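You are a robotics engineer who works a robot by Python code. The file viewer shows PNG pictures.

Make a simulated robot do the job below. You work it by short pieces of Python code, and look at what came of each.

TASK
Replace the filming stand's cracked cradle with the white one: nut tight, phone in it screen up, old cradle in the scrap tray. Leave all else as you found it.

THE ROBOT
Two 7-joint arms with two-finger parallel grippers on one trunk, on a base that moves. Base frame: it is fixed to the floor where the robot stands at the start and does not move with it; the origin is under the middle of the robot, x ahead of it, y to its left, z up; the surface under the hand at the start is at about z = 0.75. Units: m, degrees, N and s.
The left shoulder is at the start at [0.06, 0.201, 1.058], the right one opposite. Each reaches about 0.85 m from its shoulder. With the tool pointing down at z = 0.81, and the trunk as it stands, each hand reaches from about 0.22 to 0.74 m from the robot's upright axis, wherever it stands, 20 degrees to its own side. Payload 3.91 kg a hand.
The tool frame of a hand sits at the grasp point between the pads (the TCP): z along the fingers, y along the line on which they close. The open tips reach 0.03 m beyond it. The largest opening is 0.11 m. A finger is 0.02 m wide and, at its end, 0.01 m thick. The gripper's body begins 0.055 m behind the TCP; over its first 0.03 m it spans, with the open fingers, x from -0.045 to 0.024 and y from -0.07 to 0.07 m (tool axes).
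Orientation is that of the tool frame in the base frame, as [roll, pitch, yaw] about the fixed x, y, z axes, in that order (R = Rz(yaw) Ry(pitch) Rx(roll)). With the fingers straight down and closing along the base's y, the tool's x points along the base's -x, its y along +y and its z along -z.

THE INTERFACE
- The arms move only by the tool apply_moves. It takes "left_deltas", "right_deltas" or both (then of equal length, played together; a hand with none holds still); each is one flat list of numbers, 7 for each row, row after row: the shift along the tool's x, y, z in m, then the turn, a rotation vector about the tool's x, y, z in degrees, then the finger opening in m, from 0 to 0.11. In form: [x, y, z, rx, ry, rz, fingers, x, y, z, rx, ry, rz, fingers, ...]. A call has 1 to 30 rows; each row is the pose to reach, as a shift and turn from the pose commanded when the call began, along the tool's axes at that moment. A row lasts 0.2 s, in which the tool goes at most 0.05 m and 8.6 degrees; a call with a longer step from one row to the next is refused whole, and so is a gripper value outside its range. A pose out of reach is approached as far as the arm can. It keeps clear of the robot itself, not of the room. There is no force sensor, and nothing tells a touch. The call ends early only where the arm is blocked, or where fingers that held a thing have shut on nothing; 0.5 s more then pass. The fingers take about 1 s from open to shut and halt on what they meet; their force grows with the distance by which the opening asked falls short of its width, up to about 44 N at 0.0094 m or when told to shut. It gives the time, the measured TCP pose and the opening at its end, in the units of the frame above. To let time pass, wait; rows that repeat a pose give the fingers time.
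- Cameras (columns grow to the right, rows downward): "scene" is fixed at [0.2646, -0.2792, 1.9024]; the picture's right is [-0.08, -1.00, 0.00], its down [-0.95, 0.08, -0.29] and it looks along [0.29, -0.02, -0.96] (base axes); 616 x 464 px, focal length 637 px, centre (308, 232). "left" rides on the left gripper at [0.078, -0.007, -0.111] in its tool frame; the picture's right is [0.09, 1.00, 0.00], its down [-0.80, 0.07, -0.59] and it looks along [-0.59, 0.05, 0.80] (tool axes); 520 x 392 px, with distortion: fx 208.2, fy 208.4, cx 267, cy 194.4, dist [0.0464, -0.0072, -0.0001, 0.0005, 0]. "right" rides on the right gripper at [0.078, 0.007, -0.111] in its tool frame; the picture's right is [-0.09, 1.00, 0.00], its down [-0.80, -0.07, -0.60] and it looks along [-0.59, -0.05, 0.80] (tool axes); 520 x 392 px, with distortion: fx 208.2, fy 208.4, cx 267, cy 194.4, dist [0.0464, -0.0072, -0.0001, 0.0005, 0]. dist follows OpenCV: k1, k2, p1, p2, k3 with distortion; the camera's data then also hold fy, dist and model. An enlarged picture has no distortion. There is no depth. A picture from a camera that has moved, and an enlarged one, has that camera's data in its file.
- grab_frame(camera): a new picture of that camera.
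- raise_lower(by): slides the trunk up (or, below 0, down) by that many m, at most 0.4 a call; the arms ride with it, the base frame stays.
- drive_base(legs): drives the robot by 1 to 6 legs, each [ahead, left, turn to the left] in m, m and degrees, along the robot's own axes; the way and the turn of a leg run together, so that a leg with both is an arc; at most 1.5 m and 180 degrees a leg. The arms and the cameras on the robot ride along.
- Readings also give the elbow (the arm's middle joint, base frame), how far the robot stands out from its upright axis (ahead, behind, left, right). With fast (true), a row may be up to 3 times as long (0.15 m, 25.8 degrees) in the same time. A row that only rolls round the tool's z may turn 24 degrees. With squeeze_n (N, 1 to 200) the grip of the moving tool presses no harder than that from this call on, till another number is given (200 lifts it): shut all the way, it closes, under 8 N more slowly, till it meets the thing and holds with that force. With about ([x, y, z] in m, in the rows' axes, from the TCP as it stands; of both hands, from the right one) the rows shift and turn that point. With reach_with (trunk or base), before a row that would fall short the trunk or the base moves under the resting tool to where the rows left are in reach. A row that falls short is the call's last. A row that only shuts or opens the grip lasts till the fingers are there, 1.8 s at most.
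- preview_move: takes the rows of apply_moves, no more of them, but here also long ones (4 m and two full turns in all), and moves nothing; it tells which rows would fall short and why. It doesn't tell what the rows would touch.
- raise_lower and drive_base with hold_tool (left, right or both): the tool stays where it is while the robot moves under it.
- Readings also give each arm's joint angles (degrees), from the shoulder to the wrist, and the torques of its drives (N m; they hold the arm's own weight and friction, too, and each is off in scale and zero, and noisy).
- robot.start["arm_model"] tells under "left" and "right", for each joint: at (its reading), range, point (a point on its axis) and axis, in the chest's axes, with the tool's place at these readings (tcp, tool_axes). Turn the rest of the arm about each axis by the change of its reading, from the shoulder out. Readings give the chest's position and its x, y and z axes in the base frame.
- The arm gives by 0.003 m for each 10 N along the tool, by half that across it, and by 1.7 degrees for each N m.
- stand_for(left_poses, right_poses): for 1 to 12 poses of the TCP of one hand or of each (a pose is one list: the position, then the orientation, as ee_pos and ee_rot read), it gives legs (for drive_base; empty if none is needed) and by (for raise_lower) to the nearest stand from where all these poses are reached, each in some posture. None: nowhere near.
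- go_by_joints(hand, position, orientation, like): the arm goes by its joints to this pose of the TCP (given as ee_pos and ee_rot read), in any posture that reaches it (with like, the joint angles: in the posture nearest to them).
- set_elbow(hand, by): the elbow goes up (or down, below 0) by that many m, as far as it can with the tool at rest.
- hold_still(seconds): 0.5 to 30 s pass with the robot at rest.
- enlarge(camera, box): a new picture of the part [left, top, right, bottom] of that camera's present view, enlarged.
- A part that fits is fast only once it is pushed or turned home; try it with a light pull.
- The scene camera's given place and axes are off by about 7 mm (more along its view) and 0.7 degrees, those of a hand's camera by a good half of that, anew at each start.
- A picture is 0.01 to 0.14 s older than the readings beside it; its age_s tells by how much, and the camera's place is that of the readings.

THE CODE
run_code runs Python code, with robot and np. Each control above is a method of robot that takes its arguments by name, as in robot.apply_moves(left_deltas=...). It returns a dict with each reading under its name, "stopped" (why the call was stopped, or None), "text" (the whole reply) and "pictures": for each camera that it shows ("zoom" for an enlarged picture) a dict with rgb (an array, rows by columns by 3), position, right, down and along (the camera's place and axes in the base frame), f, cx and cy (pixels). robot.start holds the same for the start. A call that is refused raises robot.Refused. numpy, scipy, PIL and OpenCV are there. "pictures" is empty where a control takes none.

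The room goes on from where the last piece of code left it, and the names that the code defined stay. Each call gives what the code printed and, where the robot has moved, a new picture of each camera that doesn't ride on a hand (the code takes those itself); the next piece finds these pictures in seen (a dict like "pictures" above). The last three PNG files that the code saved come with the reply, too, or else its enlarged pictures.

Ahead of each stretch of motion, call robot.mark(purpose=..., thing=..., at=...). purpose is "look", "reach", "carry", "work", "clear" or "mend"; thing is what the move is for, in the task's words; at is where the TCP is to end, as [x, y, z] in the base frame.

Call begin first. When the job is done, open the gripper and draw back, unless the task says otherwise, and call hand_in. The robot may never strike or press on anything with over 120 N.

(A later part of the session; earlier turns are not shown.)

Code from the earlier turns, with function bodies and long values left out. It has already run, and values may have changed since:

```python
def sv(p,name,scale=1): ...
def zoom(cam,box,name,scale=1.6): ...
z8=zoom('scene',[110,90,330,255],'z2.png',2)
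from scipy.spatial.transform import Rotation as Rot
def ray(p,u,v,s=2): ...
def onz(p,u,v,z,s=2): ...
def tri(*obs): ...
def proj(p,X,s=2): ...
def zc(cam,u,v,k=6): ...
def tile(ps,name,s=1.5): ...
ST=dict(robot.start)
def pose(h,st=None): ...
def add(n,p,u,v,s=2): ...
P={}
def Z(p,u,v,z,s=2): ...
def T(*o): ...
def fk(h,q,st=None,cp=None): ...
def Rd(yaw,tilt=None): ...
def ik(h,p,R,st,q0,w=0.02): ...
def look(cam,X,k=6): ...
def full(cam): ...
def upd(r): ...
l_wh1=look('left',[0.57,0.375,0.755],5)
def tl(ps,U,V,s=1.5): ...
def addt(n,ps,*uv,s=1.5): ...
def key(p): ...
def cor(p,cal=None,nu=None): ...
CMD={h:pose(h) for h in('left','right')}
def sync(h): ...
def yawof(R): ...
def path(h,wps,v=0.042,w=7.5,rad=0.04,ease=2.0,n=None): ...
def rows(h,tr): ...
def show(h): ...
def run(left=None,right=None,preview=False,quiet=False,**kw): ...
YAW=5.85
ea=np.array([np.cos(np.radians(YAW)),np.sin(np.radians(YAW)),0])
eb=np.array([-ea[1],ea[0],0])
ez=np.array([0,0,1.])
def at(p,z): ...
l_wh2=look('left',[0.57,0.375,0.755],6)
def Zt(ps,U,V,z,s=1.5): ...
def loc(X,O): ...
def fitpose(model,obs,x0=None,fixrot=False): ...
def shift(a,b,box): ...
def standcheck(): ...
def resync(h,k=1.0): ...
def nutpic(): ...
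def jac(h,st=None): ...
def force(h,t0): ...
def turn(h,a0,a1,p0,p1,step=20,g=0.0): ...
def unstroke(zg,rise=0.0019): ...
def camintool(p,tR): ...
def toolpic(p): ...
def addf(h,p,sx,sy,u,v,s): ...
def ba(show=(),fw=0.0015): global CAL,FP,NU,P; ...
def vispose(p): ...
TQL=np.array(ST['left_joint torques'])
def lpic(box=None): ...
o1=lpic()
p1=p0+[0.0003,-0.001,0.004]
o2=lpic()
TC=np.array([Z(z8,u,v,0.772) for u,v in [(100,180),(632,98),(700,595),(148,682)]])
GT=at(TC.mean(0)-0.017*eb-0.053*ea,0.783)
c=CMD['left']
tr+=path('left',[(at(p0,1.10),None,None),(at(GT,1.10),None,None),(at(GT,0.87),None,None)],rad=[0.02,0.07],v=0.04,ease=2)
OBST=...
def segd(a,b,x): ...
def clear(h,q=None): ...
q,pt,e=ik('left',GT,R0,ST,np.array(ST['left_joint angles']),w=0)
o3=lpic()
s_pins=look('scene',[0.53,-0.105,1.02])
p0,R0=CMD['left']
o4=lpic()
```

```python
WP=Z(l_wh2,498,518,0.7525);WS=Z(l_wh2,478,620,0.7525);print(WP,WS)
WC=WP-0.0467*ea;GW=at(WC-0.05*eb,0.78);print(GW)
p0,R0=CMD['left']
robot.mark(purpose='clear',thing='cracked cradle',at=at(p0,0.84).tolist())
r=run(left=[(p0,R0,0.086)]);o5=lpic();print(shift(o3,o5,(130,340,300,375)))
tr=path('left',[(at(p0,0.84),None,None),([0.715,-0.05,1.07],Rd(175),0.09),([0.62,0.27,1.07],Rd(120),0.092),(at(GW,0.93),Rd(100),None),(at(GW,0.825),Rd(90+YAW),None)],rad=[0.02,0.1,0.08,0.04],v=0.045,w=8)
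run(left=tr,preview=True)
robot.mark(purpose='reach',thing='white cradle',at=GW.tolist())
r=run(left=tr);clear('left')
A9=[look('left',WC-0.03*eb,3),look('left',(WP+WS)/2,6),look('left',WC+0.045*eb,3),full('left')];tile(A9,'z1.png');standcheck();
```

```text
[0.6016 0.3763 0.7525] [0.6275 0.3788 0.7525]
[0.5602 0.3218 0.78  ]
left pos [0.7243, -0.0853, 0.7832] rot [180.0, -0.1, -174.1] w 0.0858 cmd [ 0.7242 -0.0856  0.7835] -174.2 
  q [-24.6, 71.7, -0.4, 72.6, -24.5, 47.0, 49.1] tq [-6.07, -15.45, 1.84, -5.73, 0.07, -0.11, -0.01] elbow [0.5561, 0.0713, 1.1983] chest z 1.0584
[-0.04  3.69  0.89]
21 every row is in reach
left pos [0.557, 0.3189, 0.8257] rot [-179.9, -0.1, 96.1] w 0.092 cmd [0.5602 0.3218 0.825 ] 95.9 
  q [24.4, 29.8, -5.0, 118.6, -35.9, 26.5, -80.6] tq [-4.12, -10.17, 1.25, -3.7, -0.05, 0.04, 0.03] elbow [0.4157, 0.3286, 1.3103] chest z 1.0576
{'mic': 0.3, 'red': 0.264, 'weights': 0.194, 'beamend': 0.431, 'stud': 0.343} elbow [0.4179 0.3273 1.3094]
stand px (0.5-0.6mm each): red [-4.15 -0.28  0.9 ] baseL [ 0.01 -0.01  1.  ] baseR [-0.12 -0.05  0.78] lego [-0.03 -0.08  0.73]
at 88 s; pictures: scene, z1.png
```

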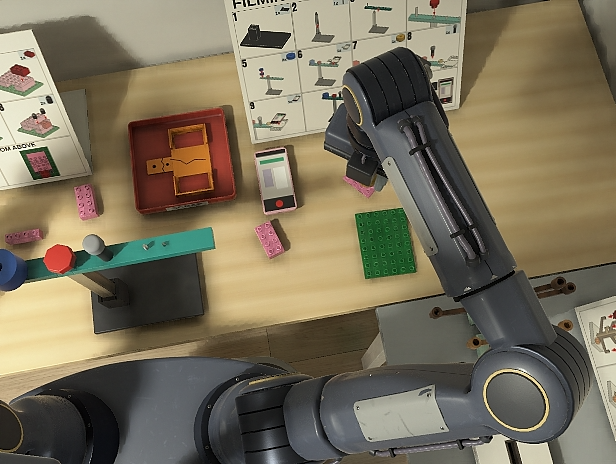

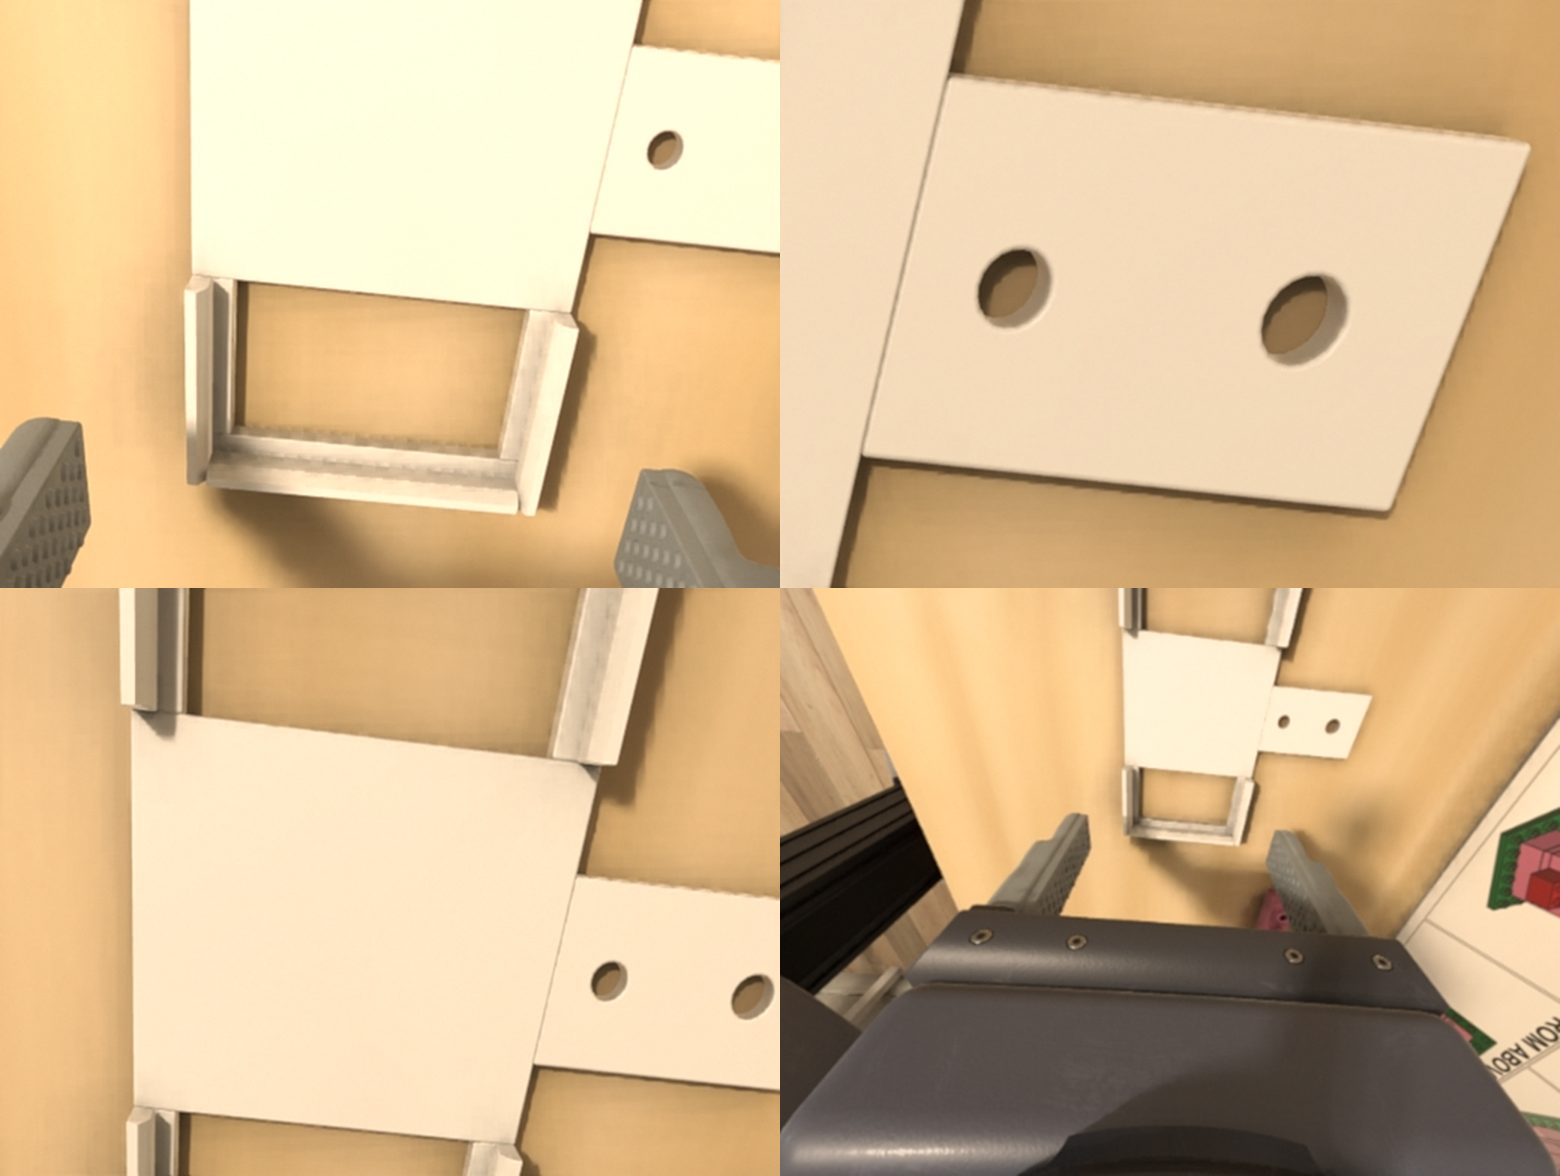

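```python
s_pins=look('scene',[0.53,-0.105,1.02])
addt('wpin',A9,(1015,287));addt('wstud',A9,(1305,319));addt('wc1',A9,(948,77))
addt('wt1',A9,(1529,146));add('wt1',l_wh2,531,673);addt('wt2',A9,(1390,511));add('wt2',l_wh2,408,674)
add('wt1',l_wh1,352,518,1.5);add('wt2',l_wh1,265,519,1.5)
addt('ww1',A9,(236,280));add('ww1',l_wh2,424,190);addt('ww2',A9,(184,714));add('ww2',l_wh2,701,187)
ba(('wpin','wstud','wc1','wt1','wt2','ww1','ww2','tbl','pinU','nutU','crkU'))
t,R=vispose(A9[0]);print('vis',t,yawof(R),'read',pose('left')[0])
zf=np.mean([P[k][2] for k in('wpin','wstud','wc1','wt1','wt2')])
for n,(u,v,z) in {'wallR':(184,292,.0097),'wallR0':(187,483,.0097),'wallL':(578,328,.0097),'wallL0':(534,515,.0097),'f1':(132,712,0),'f2':(134,1105,0),'f3':(602,768,0),'f4':(516,1142,0)}.items():
    X=Zt(A9,u,v,z+zf);print(n,X,R.T@(X-t))
print(R.T@(P['wpin']-t),R.T@(P['wstud']-t))
```

```text
wpin [0.6003 0.3756 0.755 ] [0.0008 0.0008 0.0015]
wstud [0.626  0.3781 0.7553] [0.0009 0.0008 0.0015]
wc1 [0.5892 0.3893 0.7545] [0.0008 0.0008 0.0016]
tbl [ 0.7165 -0.3743  0.7478] [0.001  0.0008 0.0017]
nutU [ 0.5262 -0.0581  1.0362] [0.0005 0.0004 0.001 ]
pinU [ 0.5289 -0.084   1.0233] [0.0005 0.0004 0.001 ]
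crkU [ 0.5397 -0.0882  1.0208] [0.0005 0.0004 0.001 ]
wt1 [0.6379 0.3939 0.7556] [0.0009 0.0008 0.0016]
wt2 [0.6411 0.3646 0.7556] [0.0009 0.0008 0.0015]
ww1 [0.5287 0.3384 0.7549] [0.0007 0.0008 0.0016]
ww2 [0.5227 0.398  0.7542] [0.0007 0.0008 0.0018]
scene [ 0.0004  0.0012 -0.0045] [ 0.2028 -0.5039 -0.1252]
left [ 0.001   0.0005 -0.0008] [ 0.2427 -0.3888 -0.174 ]
right [0.0011 0.0034 0.0027] [ 0.0973 -0.2642 -0.4271]
finger [0.0096 0.03   0.0005] pre [ 0.0006 -0.0003  0.0009] cost 48.649487409169325
[('sc2', 'left', [-3.1, -0.5]), ('fing', 'left', [-0.6, 3.4]), ('fing', 'left', [1.2, 2.2])]
vis [0.5571 0.3193 0.8255] 95.99755107584946 read [0.557  0.3189 0.8257]
wallR [0.5205 0.3376 0.7649] [ 0.0221 -0.0344  0.0607]
wallR0 [0.5243 0.2986 0.7649] [-0.0171 -0.0346  0.0607]
wallL [0.5928 0.3452 0.7649] [0.0221 0.0384 0.0605]
wallL0 [0.5967 0.3054 0.7649] [-0.0179  0.0381  0.0605]
f1 [0.515  0.3967 0.7552] [ 0.0815 -0.0337  0.0703]
f2 [0.5204 0.3381 0.7552] [ 0.0226 -0.0344  0.0704]
f3 [0.5877 0.4039 0.7552] [0.081  0.0394 0.0701]
f4 [0.5934 0.3454 0.7552] [0.0223 0.039  0.0702]
[0.0516 0.049  0.0703] [0.0514 0.0748 0.07  ]
at 88 s; pictures: 264_zoom.png
```

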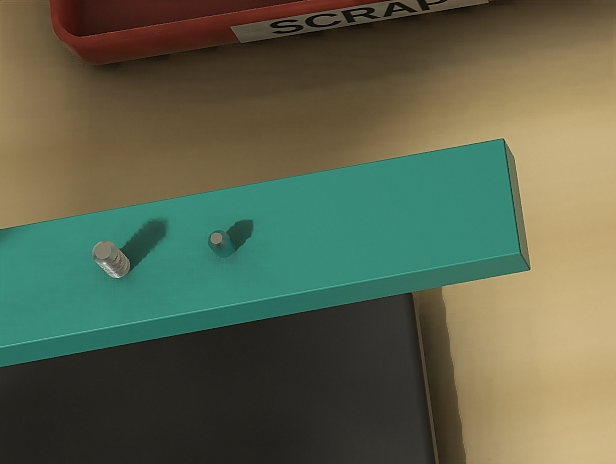

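```python
CMD['left']=(t.copy(),Rd(96.0))
GW=at(t+R@[0.006,0.002,0],t[2]-0.042)
robot.mark(purpose='reach',thing='white cradle',at=GW.tolist())
r=run(left=path('left',[(GW+0.015*ez,Rd(95.6),0.087),(GW,None,None)],v=0.016,rad=0.01));TQL=np.array(ST['left_joint torques'])
LB2=[190,30,410,196]
w0=lpic(LB2)
r=run(left=[(GW,CMD['left'][1],0.0)],squeeze_n=35);force('left',TQL)
w1=lpic(LB2);u,v=proj(cor(full('left')),(P['wpin']+P['wstud'])/2,1);HB=[int(u-40),int(v-33),int(u+47),int(v+33)];w2=lpic(HB);tile([w0,w1,w2,full('left')],'z1.png')
```

```text
left pos [0.5606, 0.3263, 0.7825] rot [-179.6, 0.0, 95.6] w 0.0889 cmd [0.5585 0.3255 0.7835] 95.6 
  q [25.3, 37.2, -7.4, 116.1, -38.4, 20.8, -79.6] tq [-4.42, -11.17, 0.54, -2.8, -0.1, -0.12, 0.05] elbow [0.4507, 0.3355, 1.2793] chest z 1.0576
left pos [0.5584, 0.3248, 0.7838] rot [-179.8, 0.0, 95.6] w 0.0728 cmd [0.5585 0.3255 0.7835] 95.6 
  q [25.2, 37.1, -7.5, 116.4, -38.6, 20.4, -79.5] tq [-3.7, -10.68, 1.13, -2.54, 0.06, 0.01, -0.02] elbow [0.4517, 0.337, 1.2816] chest z 1.0576
  hand exerts Fx Fy Fz Mz [-0.4  -0.56 -1.25 -0.04]
at 90 s; pictures: scene, z1.png
```

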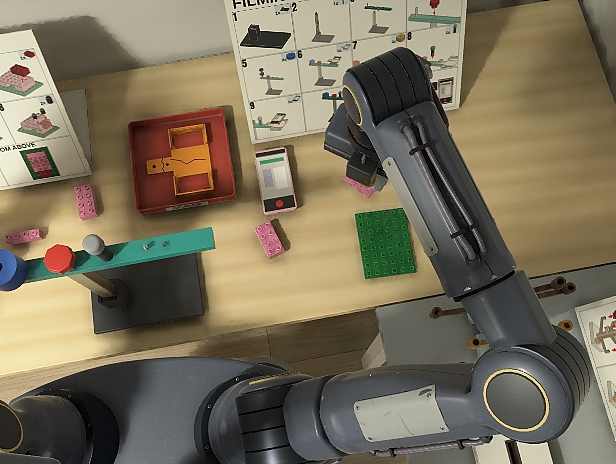

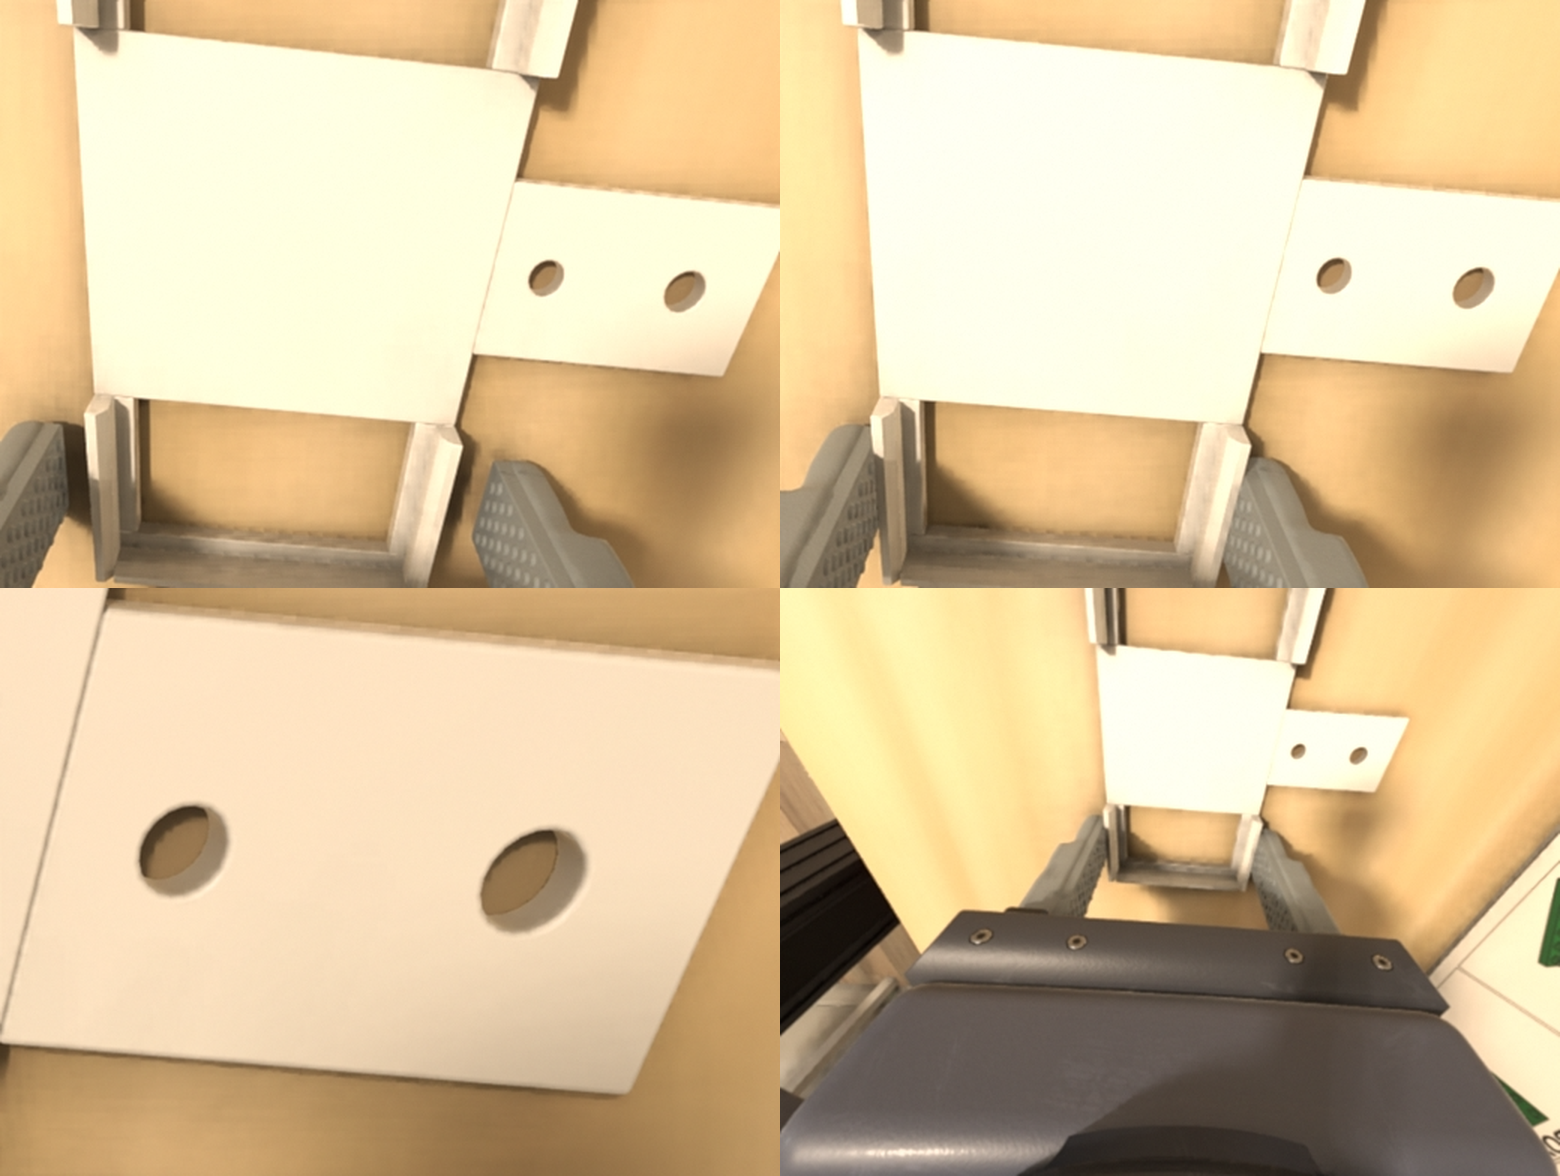

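```python
def Ztool(p,u,v,z,s=1.5): return onz(cor(toolpic(p),None,{}),u,v,z,s)
zf=0.028
hp=Ztool(w2,184,850-588,zf);hs=Ztool(w2,535,881-588,zf);print(hp,hs,np.linalg.norm(hp-hs))
f=[Ztool(w1,u-780,v,zf) for u,v in((858,28),(880,395),(1326,78),(1246,423))];print(np.array(f))
STUD=Z(s_pins,209,501,1.0302);PIN=Z(s_pins,433,476,1.0236);print(STUD,PIN,np.linalg.norm((STUD-PIN)[:2]))
be=[Z(s_pins,u,v,1.0165) for u,v in((2,459),(1006,277),(2,693),(1039,505))];print(np.array(be))
d=be[0]-be[1]+be[2]-be[3];byaw=np.degrees(np.arctan2(d[1],d[0]))-90;d=STUD-PIN;print('beam yaw',byaw,np.degrees(np.arctan2(d[1],d[0]))-90)
RW=Rd(180+byaw)
GS=at((STUD+PIN)/2,1.0208)-RW@((hp+hs)/2);print(GS)
p0,R0=CMD['left']
tr=path('left',[(at(p0,0.83),None,None),([0.565,0.315,1.165],Rd(135),None),(at(GS,1.165),Rd(180+byaw-2),None),(at(GS,1.072),RW,None)],rad=[0.02,0.07,0.035],v=0.044,w=8,ease=2.5)
run(left=tr,preview=True)
robot.mark(purpose='carry',thing='white cradle',at=GS.tolist())
r=run(left=tr);TQL=np.array(ST['left_joint torques'])
w3=lpic(HB);print(shift(w2,w3,(80,130,410,240)))
def spic():
    return look('scene',[0.53,-0.105,1.02])
s1=spic();sv(s1,'z2.png',2);w4=lpic([300,40,474,171]);tile([w3,w4,lpic(LB2),full('left')],'z1.png')
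```

```text
[0.0474 0.0456 0.028 ] [0.0475 0.0713 0.028 ] 0.02568725416182339
[[ 0.0758 -0.0368  0.028 ]
 [ 0.0174 -0.0364  0.028 ]
 [ 0.0759  0.0353  0.028 ]
 [ 0.0181  0.0366  0.028 ]]
[ 0.5266 -0.0584  1.0302] [ 0.5296 -0.0838  1.0236] 0.0254983691353998
[[ 0.5381 -0.0299  1.0165]
 [ 0.5515 -0.1526  1.0165]
 [ 0.5086 -0.03    1.0165]
 [ 0.5222 -0.1556  1.0165]]
beam yaw 6.197798603258462 6.689699804478906
[ 0.5816 -0.1241  1.0488]
22 every row is in reach
left pos [0.5828, -0.1245, 1.0719] rot [-179.9, 0.0, -174.0] w 0.0728 cmd [ 0.5816 -0.1241  1.072 ] -173.8 
  q [-31.6, 38.1, 23.7, 85.2, -27.0, 77.6, 69.1] tq [-3.68, -10.67, 2.83, -7.76, 0.11, -0.1, -0.01] elbow [0.4446, 0.1538, 1.3444] chest z 1.0574
[0.37 1.01 0.87]
at 96 s; pictures: scene, z2.png, z1.png
```

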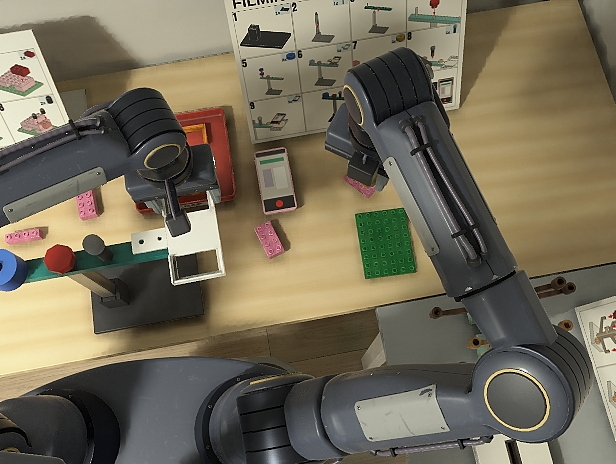

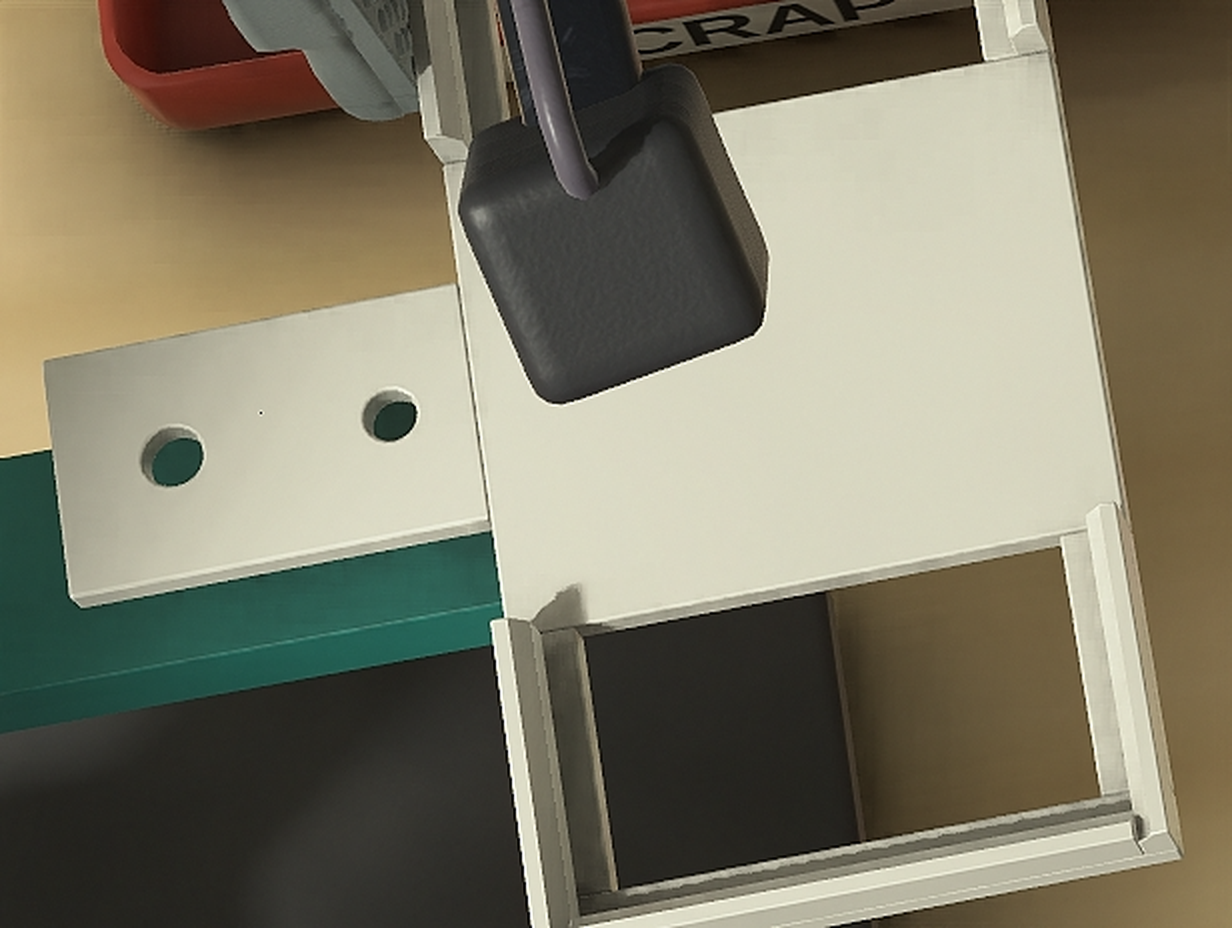

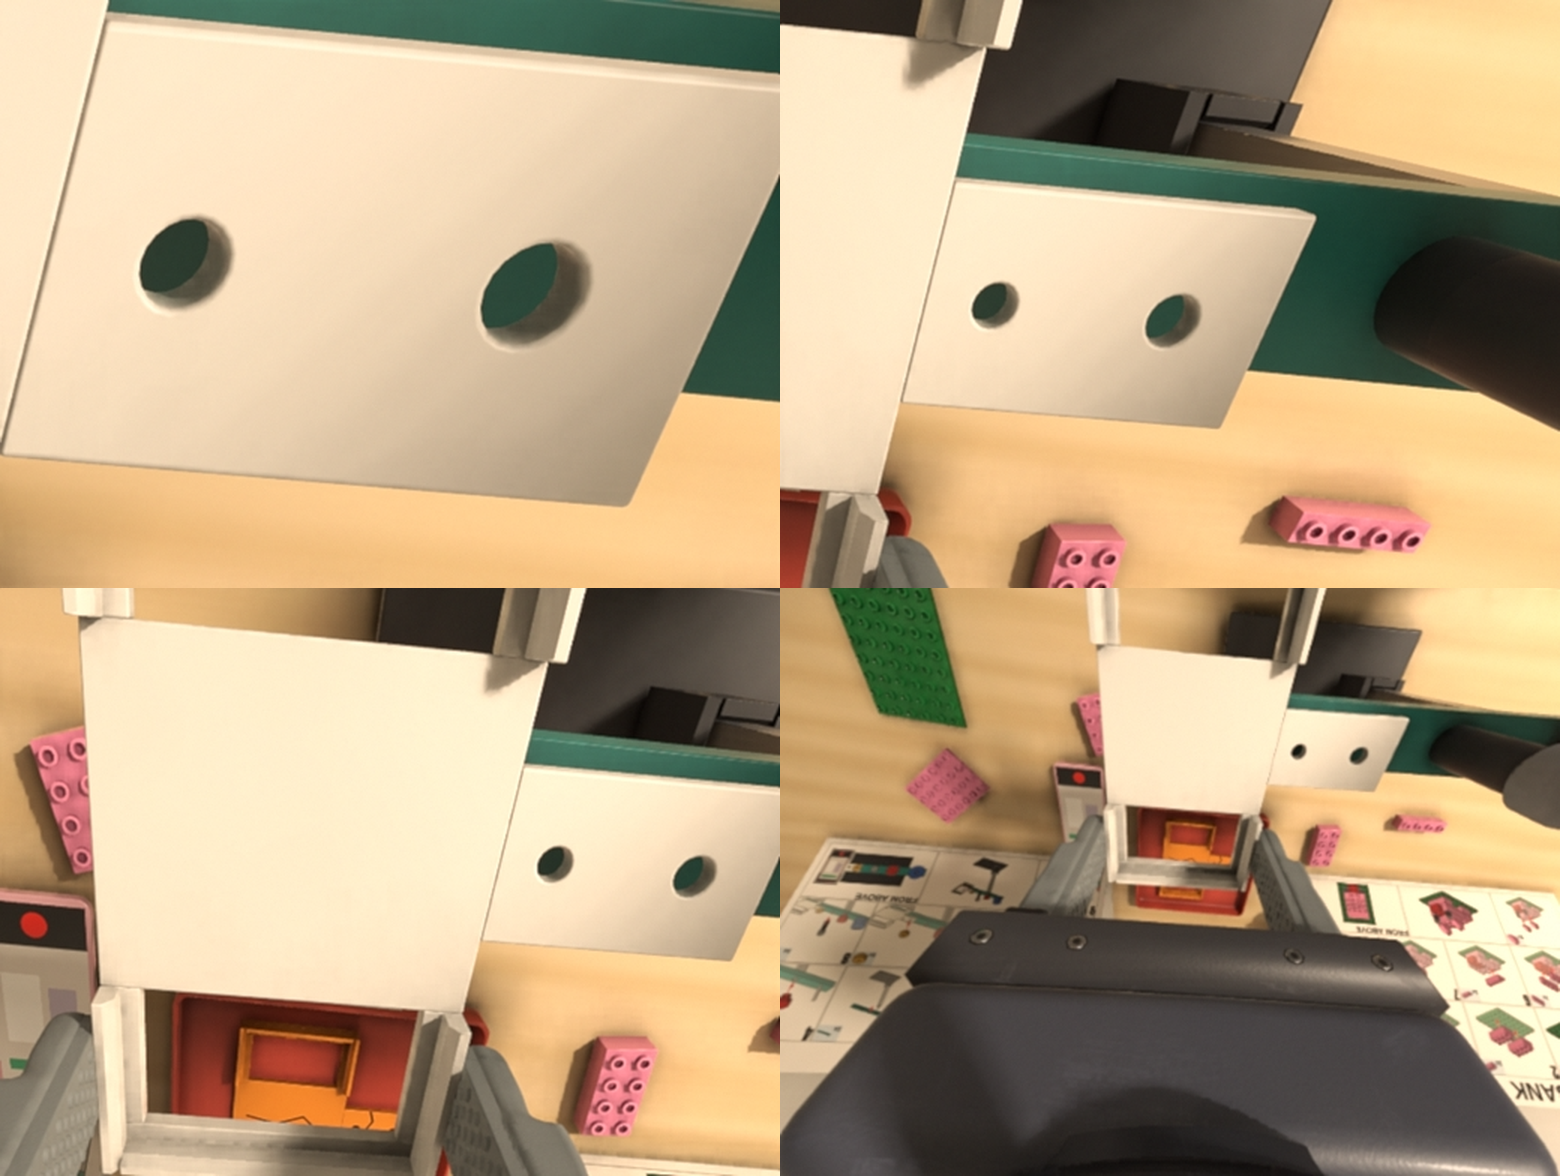

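```python
STUD=Z(s_pins,207,501,1.0302);print(STUD,PIN,P['nutU'],P['pinU'])
for z in(1.042,1.0435):
    a=Z(s1,172,456,z);b=Z(s1,391,414,z);print(z,a-STUD,b-PIN,np.linalg.norm(a-b))
print('tri',T((s1,172,456),(w3,536,295,1.5)),T((s1,391,414),(w3,185,264,1.5)))
e=[Z(s1,u,v,1.043) for u,v in((44,361),(456,285),(70,597),(487,520),(445,165),(1046,53),(505,617),(1116,503))];e=np.array(e)
for d in(e[0]-e[1],e[2]-e[3],e[4]-e[5]): print(np.degrees(np.arctan2(d[1],d[0]))-90)
# beam edges in the tool frame
for zb in (0.0555,):
    print([Ztool(w4,u-780,v,zb) for u,v in((1000,150),(1500,198),(1255,371),(1450,389))])
print([Ztool(w4,u-780,v,0.029) for u,v in((958,182),(1314,217),(903,402),(1219,429))])
```

```text
[ 0.5266 -0.0582  1.0302] [ 0.5296 -0.0838  1.0236] [ 0.5262 -0.0581  1.0362] [ 0.5289 -0.084   1.0233]
1.042 [0.0023 0.0011 0.0118] [0.0025 0.0008 0.0184] 0.02608805955378544
1.0435 [0.0018 0.0008 0.0133] [0.002  0.0005 0.0199] 0.02604278446634291
tri (array([ 0.5269, -0.0586,  1.0469]), array([0.0005, 0.0005])) (array([ 0.5288, -0.0854,  1.0514]), array([0.0004, 0.0004]))
6.462577275877862
6.384353799282948
6.6208860553345374
[array([0.0635, 0.0497, 0.0555]), array([0.064 , 0.1298, 0.0555]), array([0.0345, 0.1042, 0.0555]), array([0.0346, 0.1396, 0.0555])]
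[array([0.0617, 0.0365, 0.029 ]), array([0.0619, 0.0851, 0.029 ]), array([0.0323, 0.0366, 0.029 ]), array([0.0325, 0.0854, 0.029 ])]
at 96 s; pictures: none, as the robot has not moved
```

```python
hm=(hp+hs)/2
def adj(d,dy=0):
    p0,R0=CMD['left'];R1=Rot.from_euler('z',dy,degrees=True).as_matrix()@R0
    return p0+R0@hm+np.array(d)-R1@hm,R1
p1,R1=adj([-0.002,-0.0007,-0.007],-0.25);p0=CMD['left'][0]
r=run(left=[((p0+p1)/2,R1,0),(p1,R1,0)]);force('left',TQL)
s2=spic();sv(s2,'z2.png',2);w5=lpic(HB);w6=lpic([300,40,474,171]);tile([w5,w6],'z1.png')
```

```text
left pos [0.5803, -0.123, 1.0656] rot [180.0, 0.0, -174.1] w 0.0728 cmd [ 0.5793 -0.125   1.065 ] -174.1 
  q [-31.6, 38.2, 23.6, 86.5, -27.2, 76.4, 69.5] tq [-4.38, -11.3, 2.48, -7.96, -0.06, -0.09, 0.05] elbow [0.4446, 0.1538, 1.3444] chest z 1.0574
  hand exerts Fx Fy Fz Mz [0.23 0.13 1.19 0.04]
at 96 s; pictures: scene, z2.png, z1.png
```

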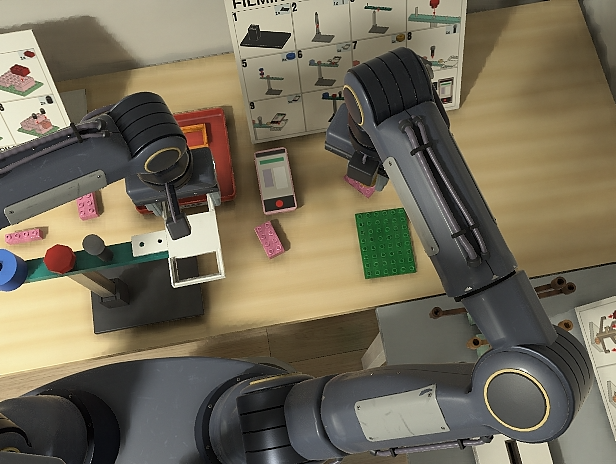

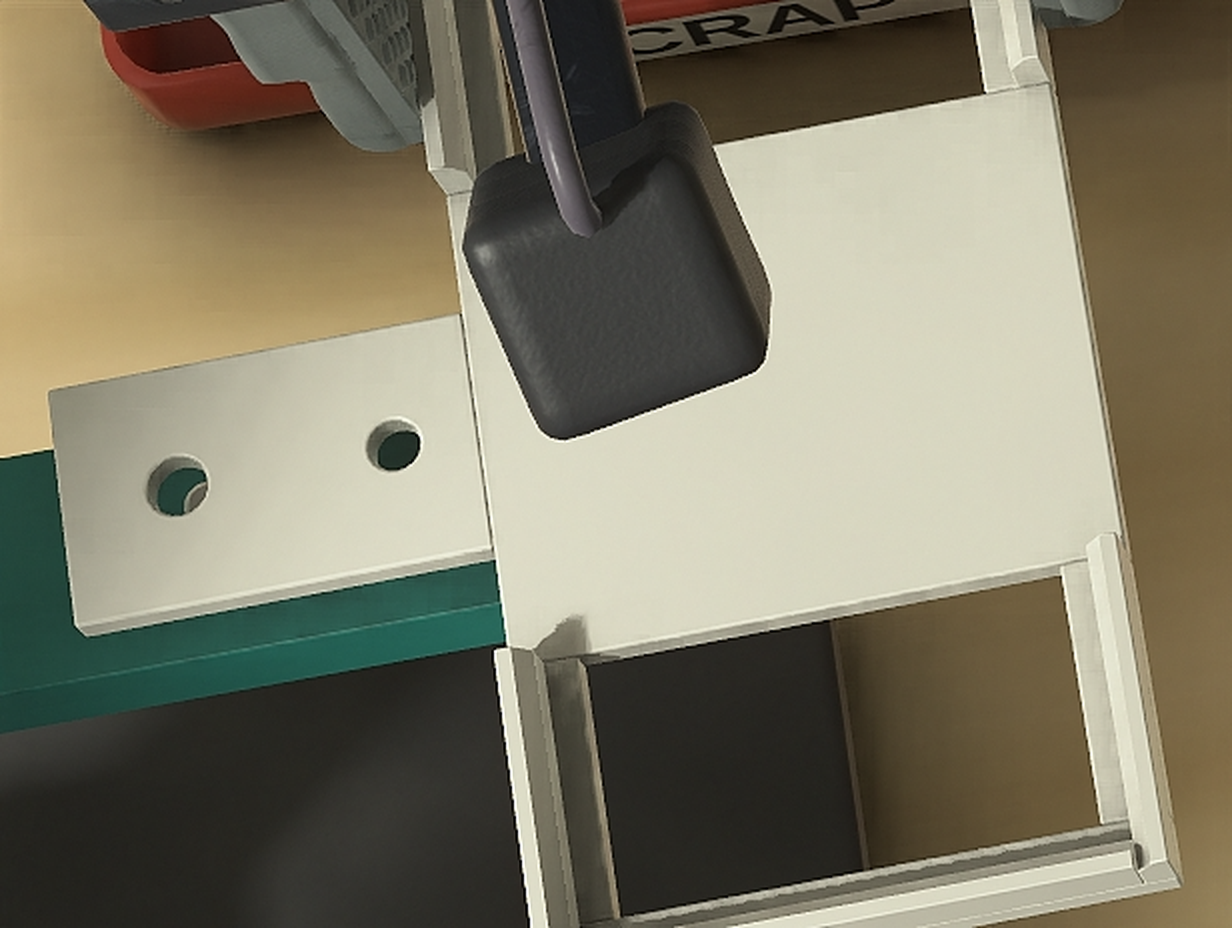

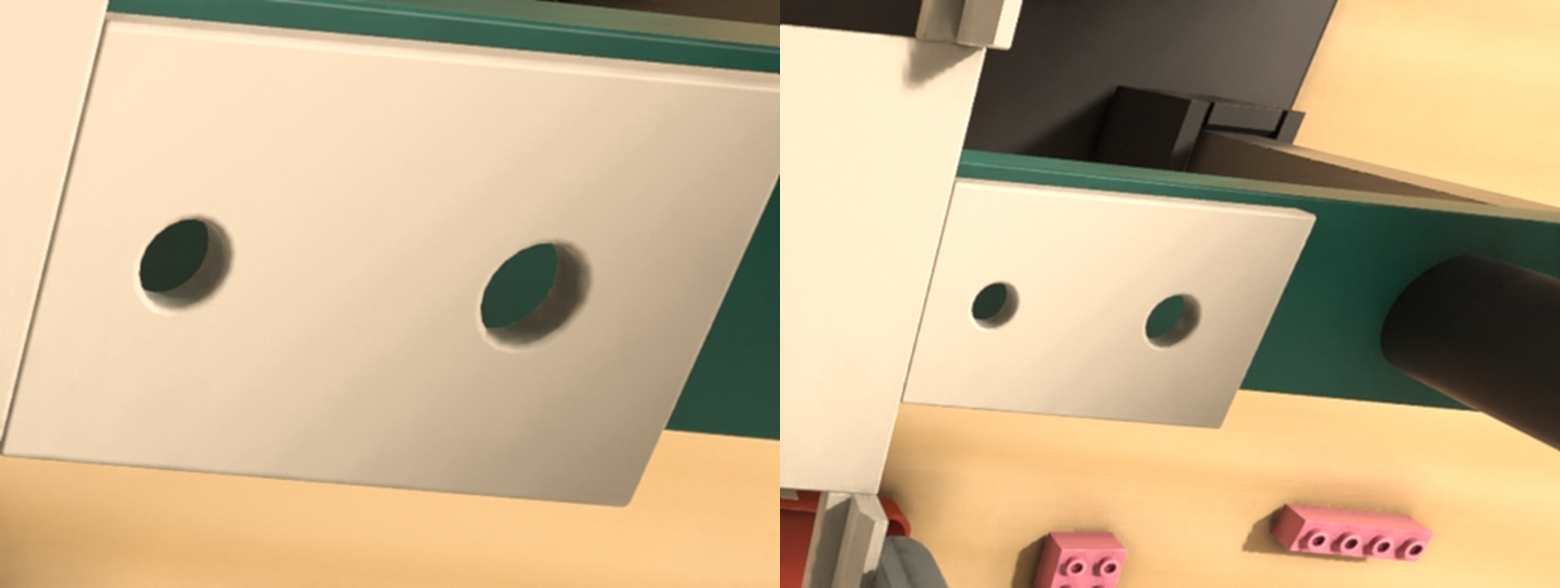

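```python
for z in(1.0355,1.037,1.0385):
    a=Z(s2,178,485,z);b=Z(s2,395,444,z);print(z,a-STUD,b-PIN,np.linalg.norm(a-b))
for zb in (0.0485,0.05):
    print([Ztool(w6,u-780,v,zb) for u,v in((1000,167),(1500,217),(1247,390),(1450,409))])
e=np.array([Z(s2,u,v,1.0365) for u,v in((49,391),(460,315),(76,626),(491,548),(448,196),(1050,84))])
for d in(e[0]-e[1],e[2]-e[3],e[4]-e[5]): print(np.degrees(np.arctan2(d[1],d[0]))-90)
```

```text
1.0355 [0.0007 0.0021 0.0053] [0.0007 0.0018 0.0119] 0.02600425723057957
1.037 [0.0002 0.0017 0.0068] [0.0003 0.0015 0.0134] 0.025959464438380767
1.0385 [-0.0003  0.0013  0.0083] [-0.0002  0.0012  0.0149] 0.025914671646181914
[array([0.062 , 0.048 , 0.0485]), array([0.0621, 0.1257, 0.0485]), array([0.0332, 0.0997, 0.0485]), array([0.0331, 0.1356, 0.0485])]
[array([0.0618, 0.0485, 0.05  ]), array([0.062, 0.127, 0.05 ]), array([0.0327, 0.1007, 0.05  ]), array([0.0327, 0.1369, 0.05  ])]
6.477652825534008
6.567128133936137
6.590457986398192
at 96 s; pictures: none, as the robot has not moved
```

```python
p1,R1=adj([-0.0002,-0.0016,-0.0025],-0.2);p0=CMD['left'][0]
r=run(left=[(at(p1,p0[2]-0.001),R1,0),(p1,R1,0)]);force('left',TQL)
s3=spic();sv(s3,'z2.png',2);w5=lpic(HB);w6=lpic([300,40,474,171]);tile([w5,w6],'z1.png')
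```

```text
left pos [0.5817, -0.1263, 1.0638] rot [-179.9, 0.0, -174.0] w 0.0728 cmd [ 0.5789 -0.1268  1.0625] -174.3 
  q [-31.8, 38.6, 23.5, 86.3, -27.2, 76.1, 69.7] tq [-3.95, -10.67, 2.41, -7.64, 0.03, -0.1, 0.03] elbow [0.4429, 0.1485, 1.3394] chest z 1.0574
  hand exerts Fx Fy Fz Mz [ 0.16  0.09 -0.29  0.03]
at 97 s; pictures: scene, z2.png, z1.png
```

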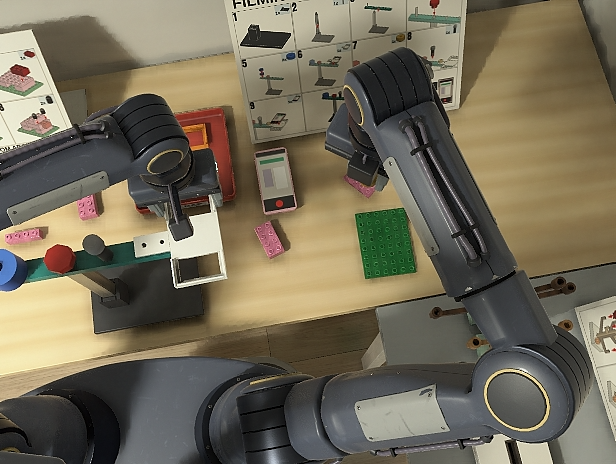

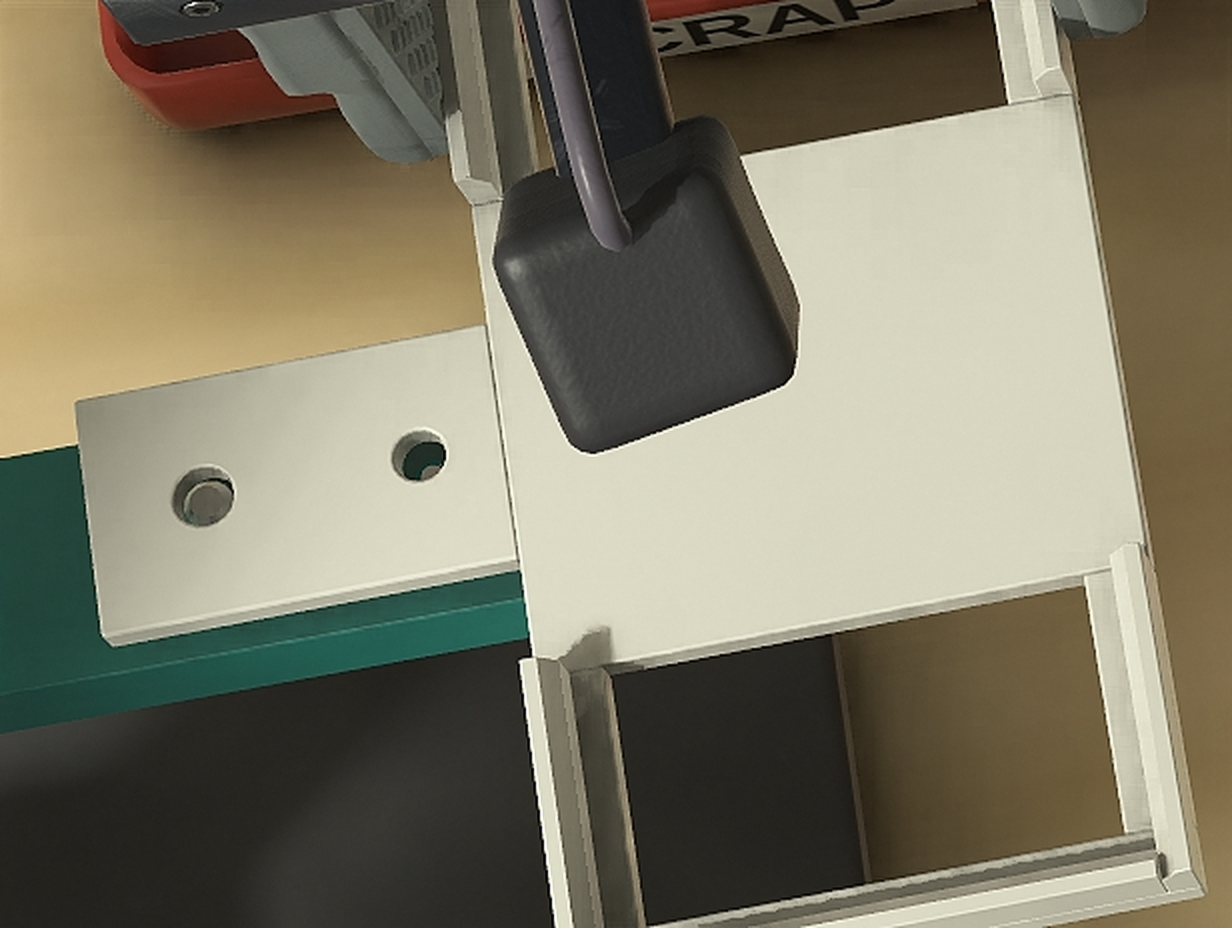

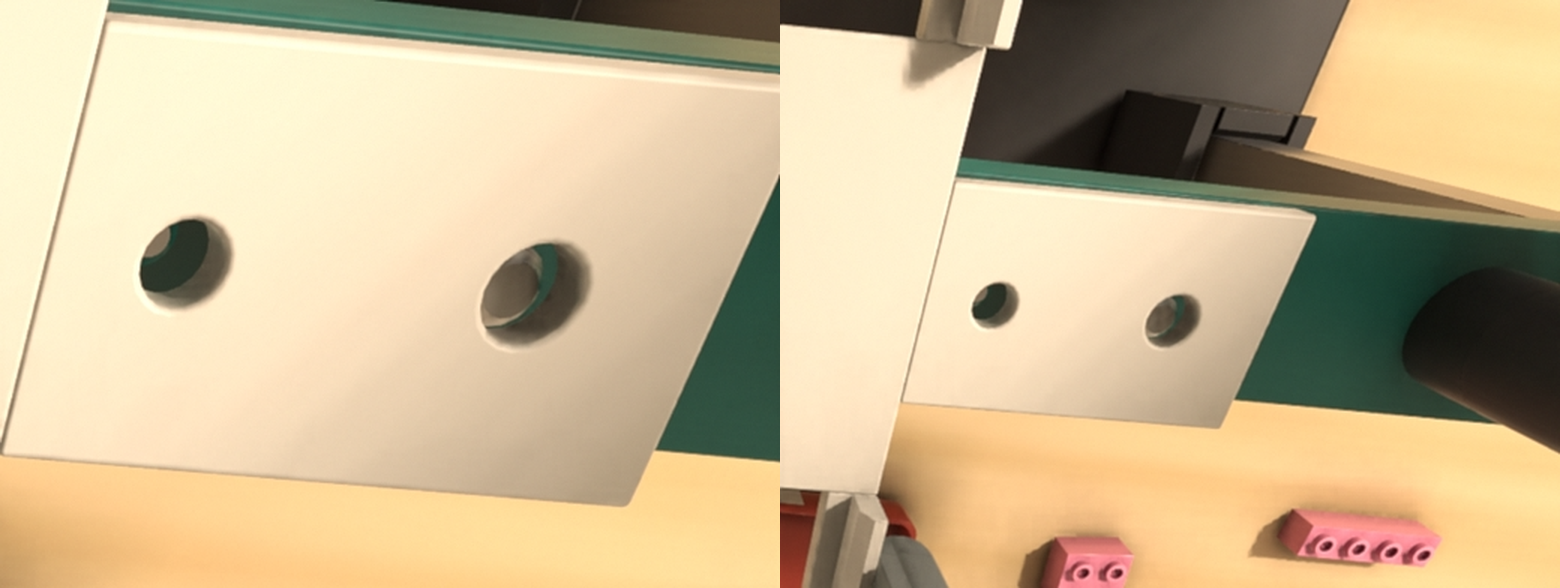

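```python
p0,R1=CMD['left'];p1=p0+[0,0.0003,-0.0135]
robot.mark(purpose='work',thing='white cradle',at=p1.tolist())
r=run(left=[(p0+(p1-p0)*x,R1,0) for x in(0.15,0.35,0.58,0.8,1.0)]);force('left',TQL);standcheck()
s4=spic();sv(s4,'z2.png',2);w5=lpic(HB);w6=lpic([300,40,474,171]);tile([w5,w6,look('right',[0.545,-0.167,1.016],6)],'z1.png')
```

```text
left pos [0.5813, -0.1255, 1.0499] rot [-179.9, -0.1, -174.0] w 0.0728 cmd [ 0.5789 -0.1265  1.049 ] -174.3 
  q [-31.5, 39.3, 23.0, 87.8, -27.7, 74.0, 70.0] tq [-3.71, -10.04, 2.65, -7.34, 0.08, -0.13, -0.04] elbow [0.4483, 0.1459, 1.3447] chest z 1.0574
  hand exerts Fx Fy Fz Mz [ 0.03 -0.18 -1.53 -0.03]
stand px (0.5-0.6mm each): red [-4.   -0.01  0.91] baseL [ 0.01 -0.01  1.  ] baseR [-0.02 -0.    0.78] lego [0.01 0.01 0.91]
at 98 s; pictures: scene, z2.png, z1.png
```

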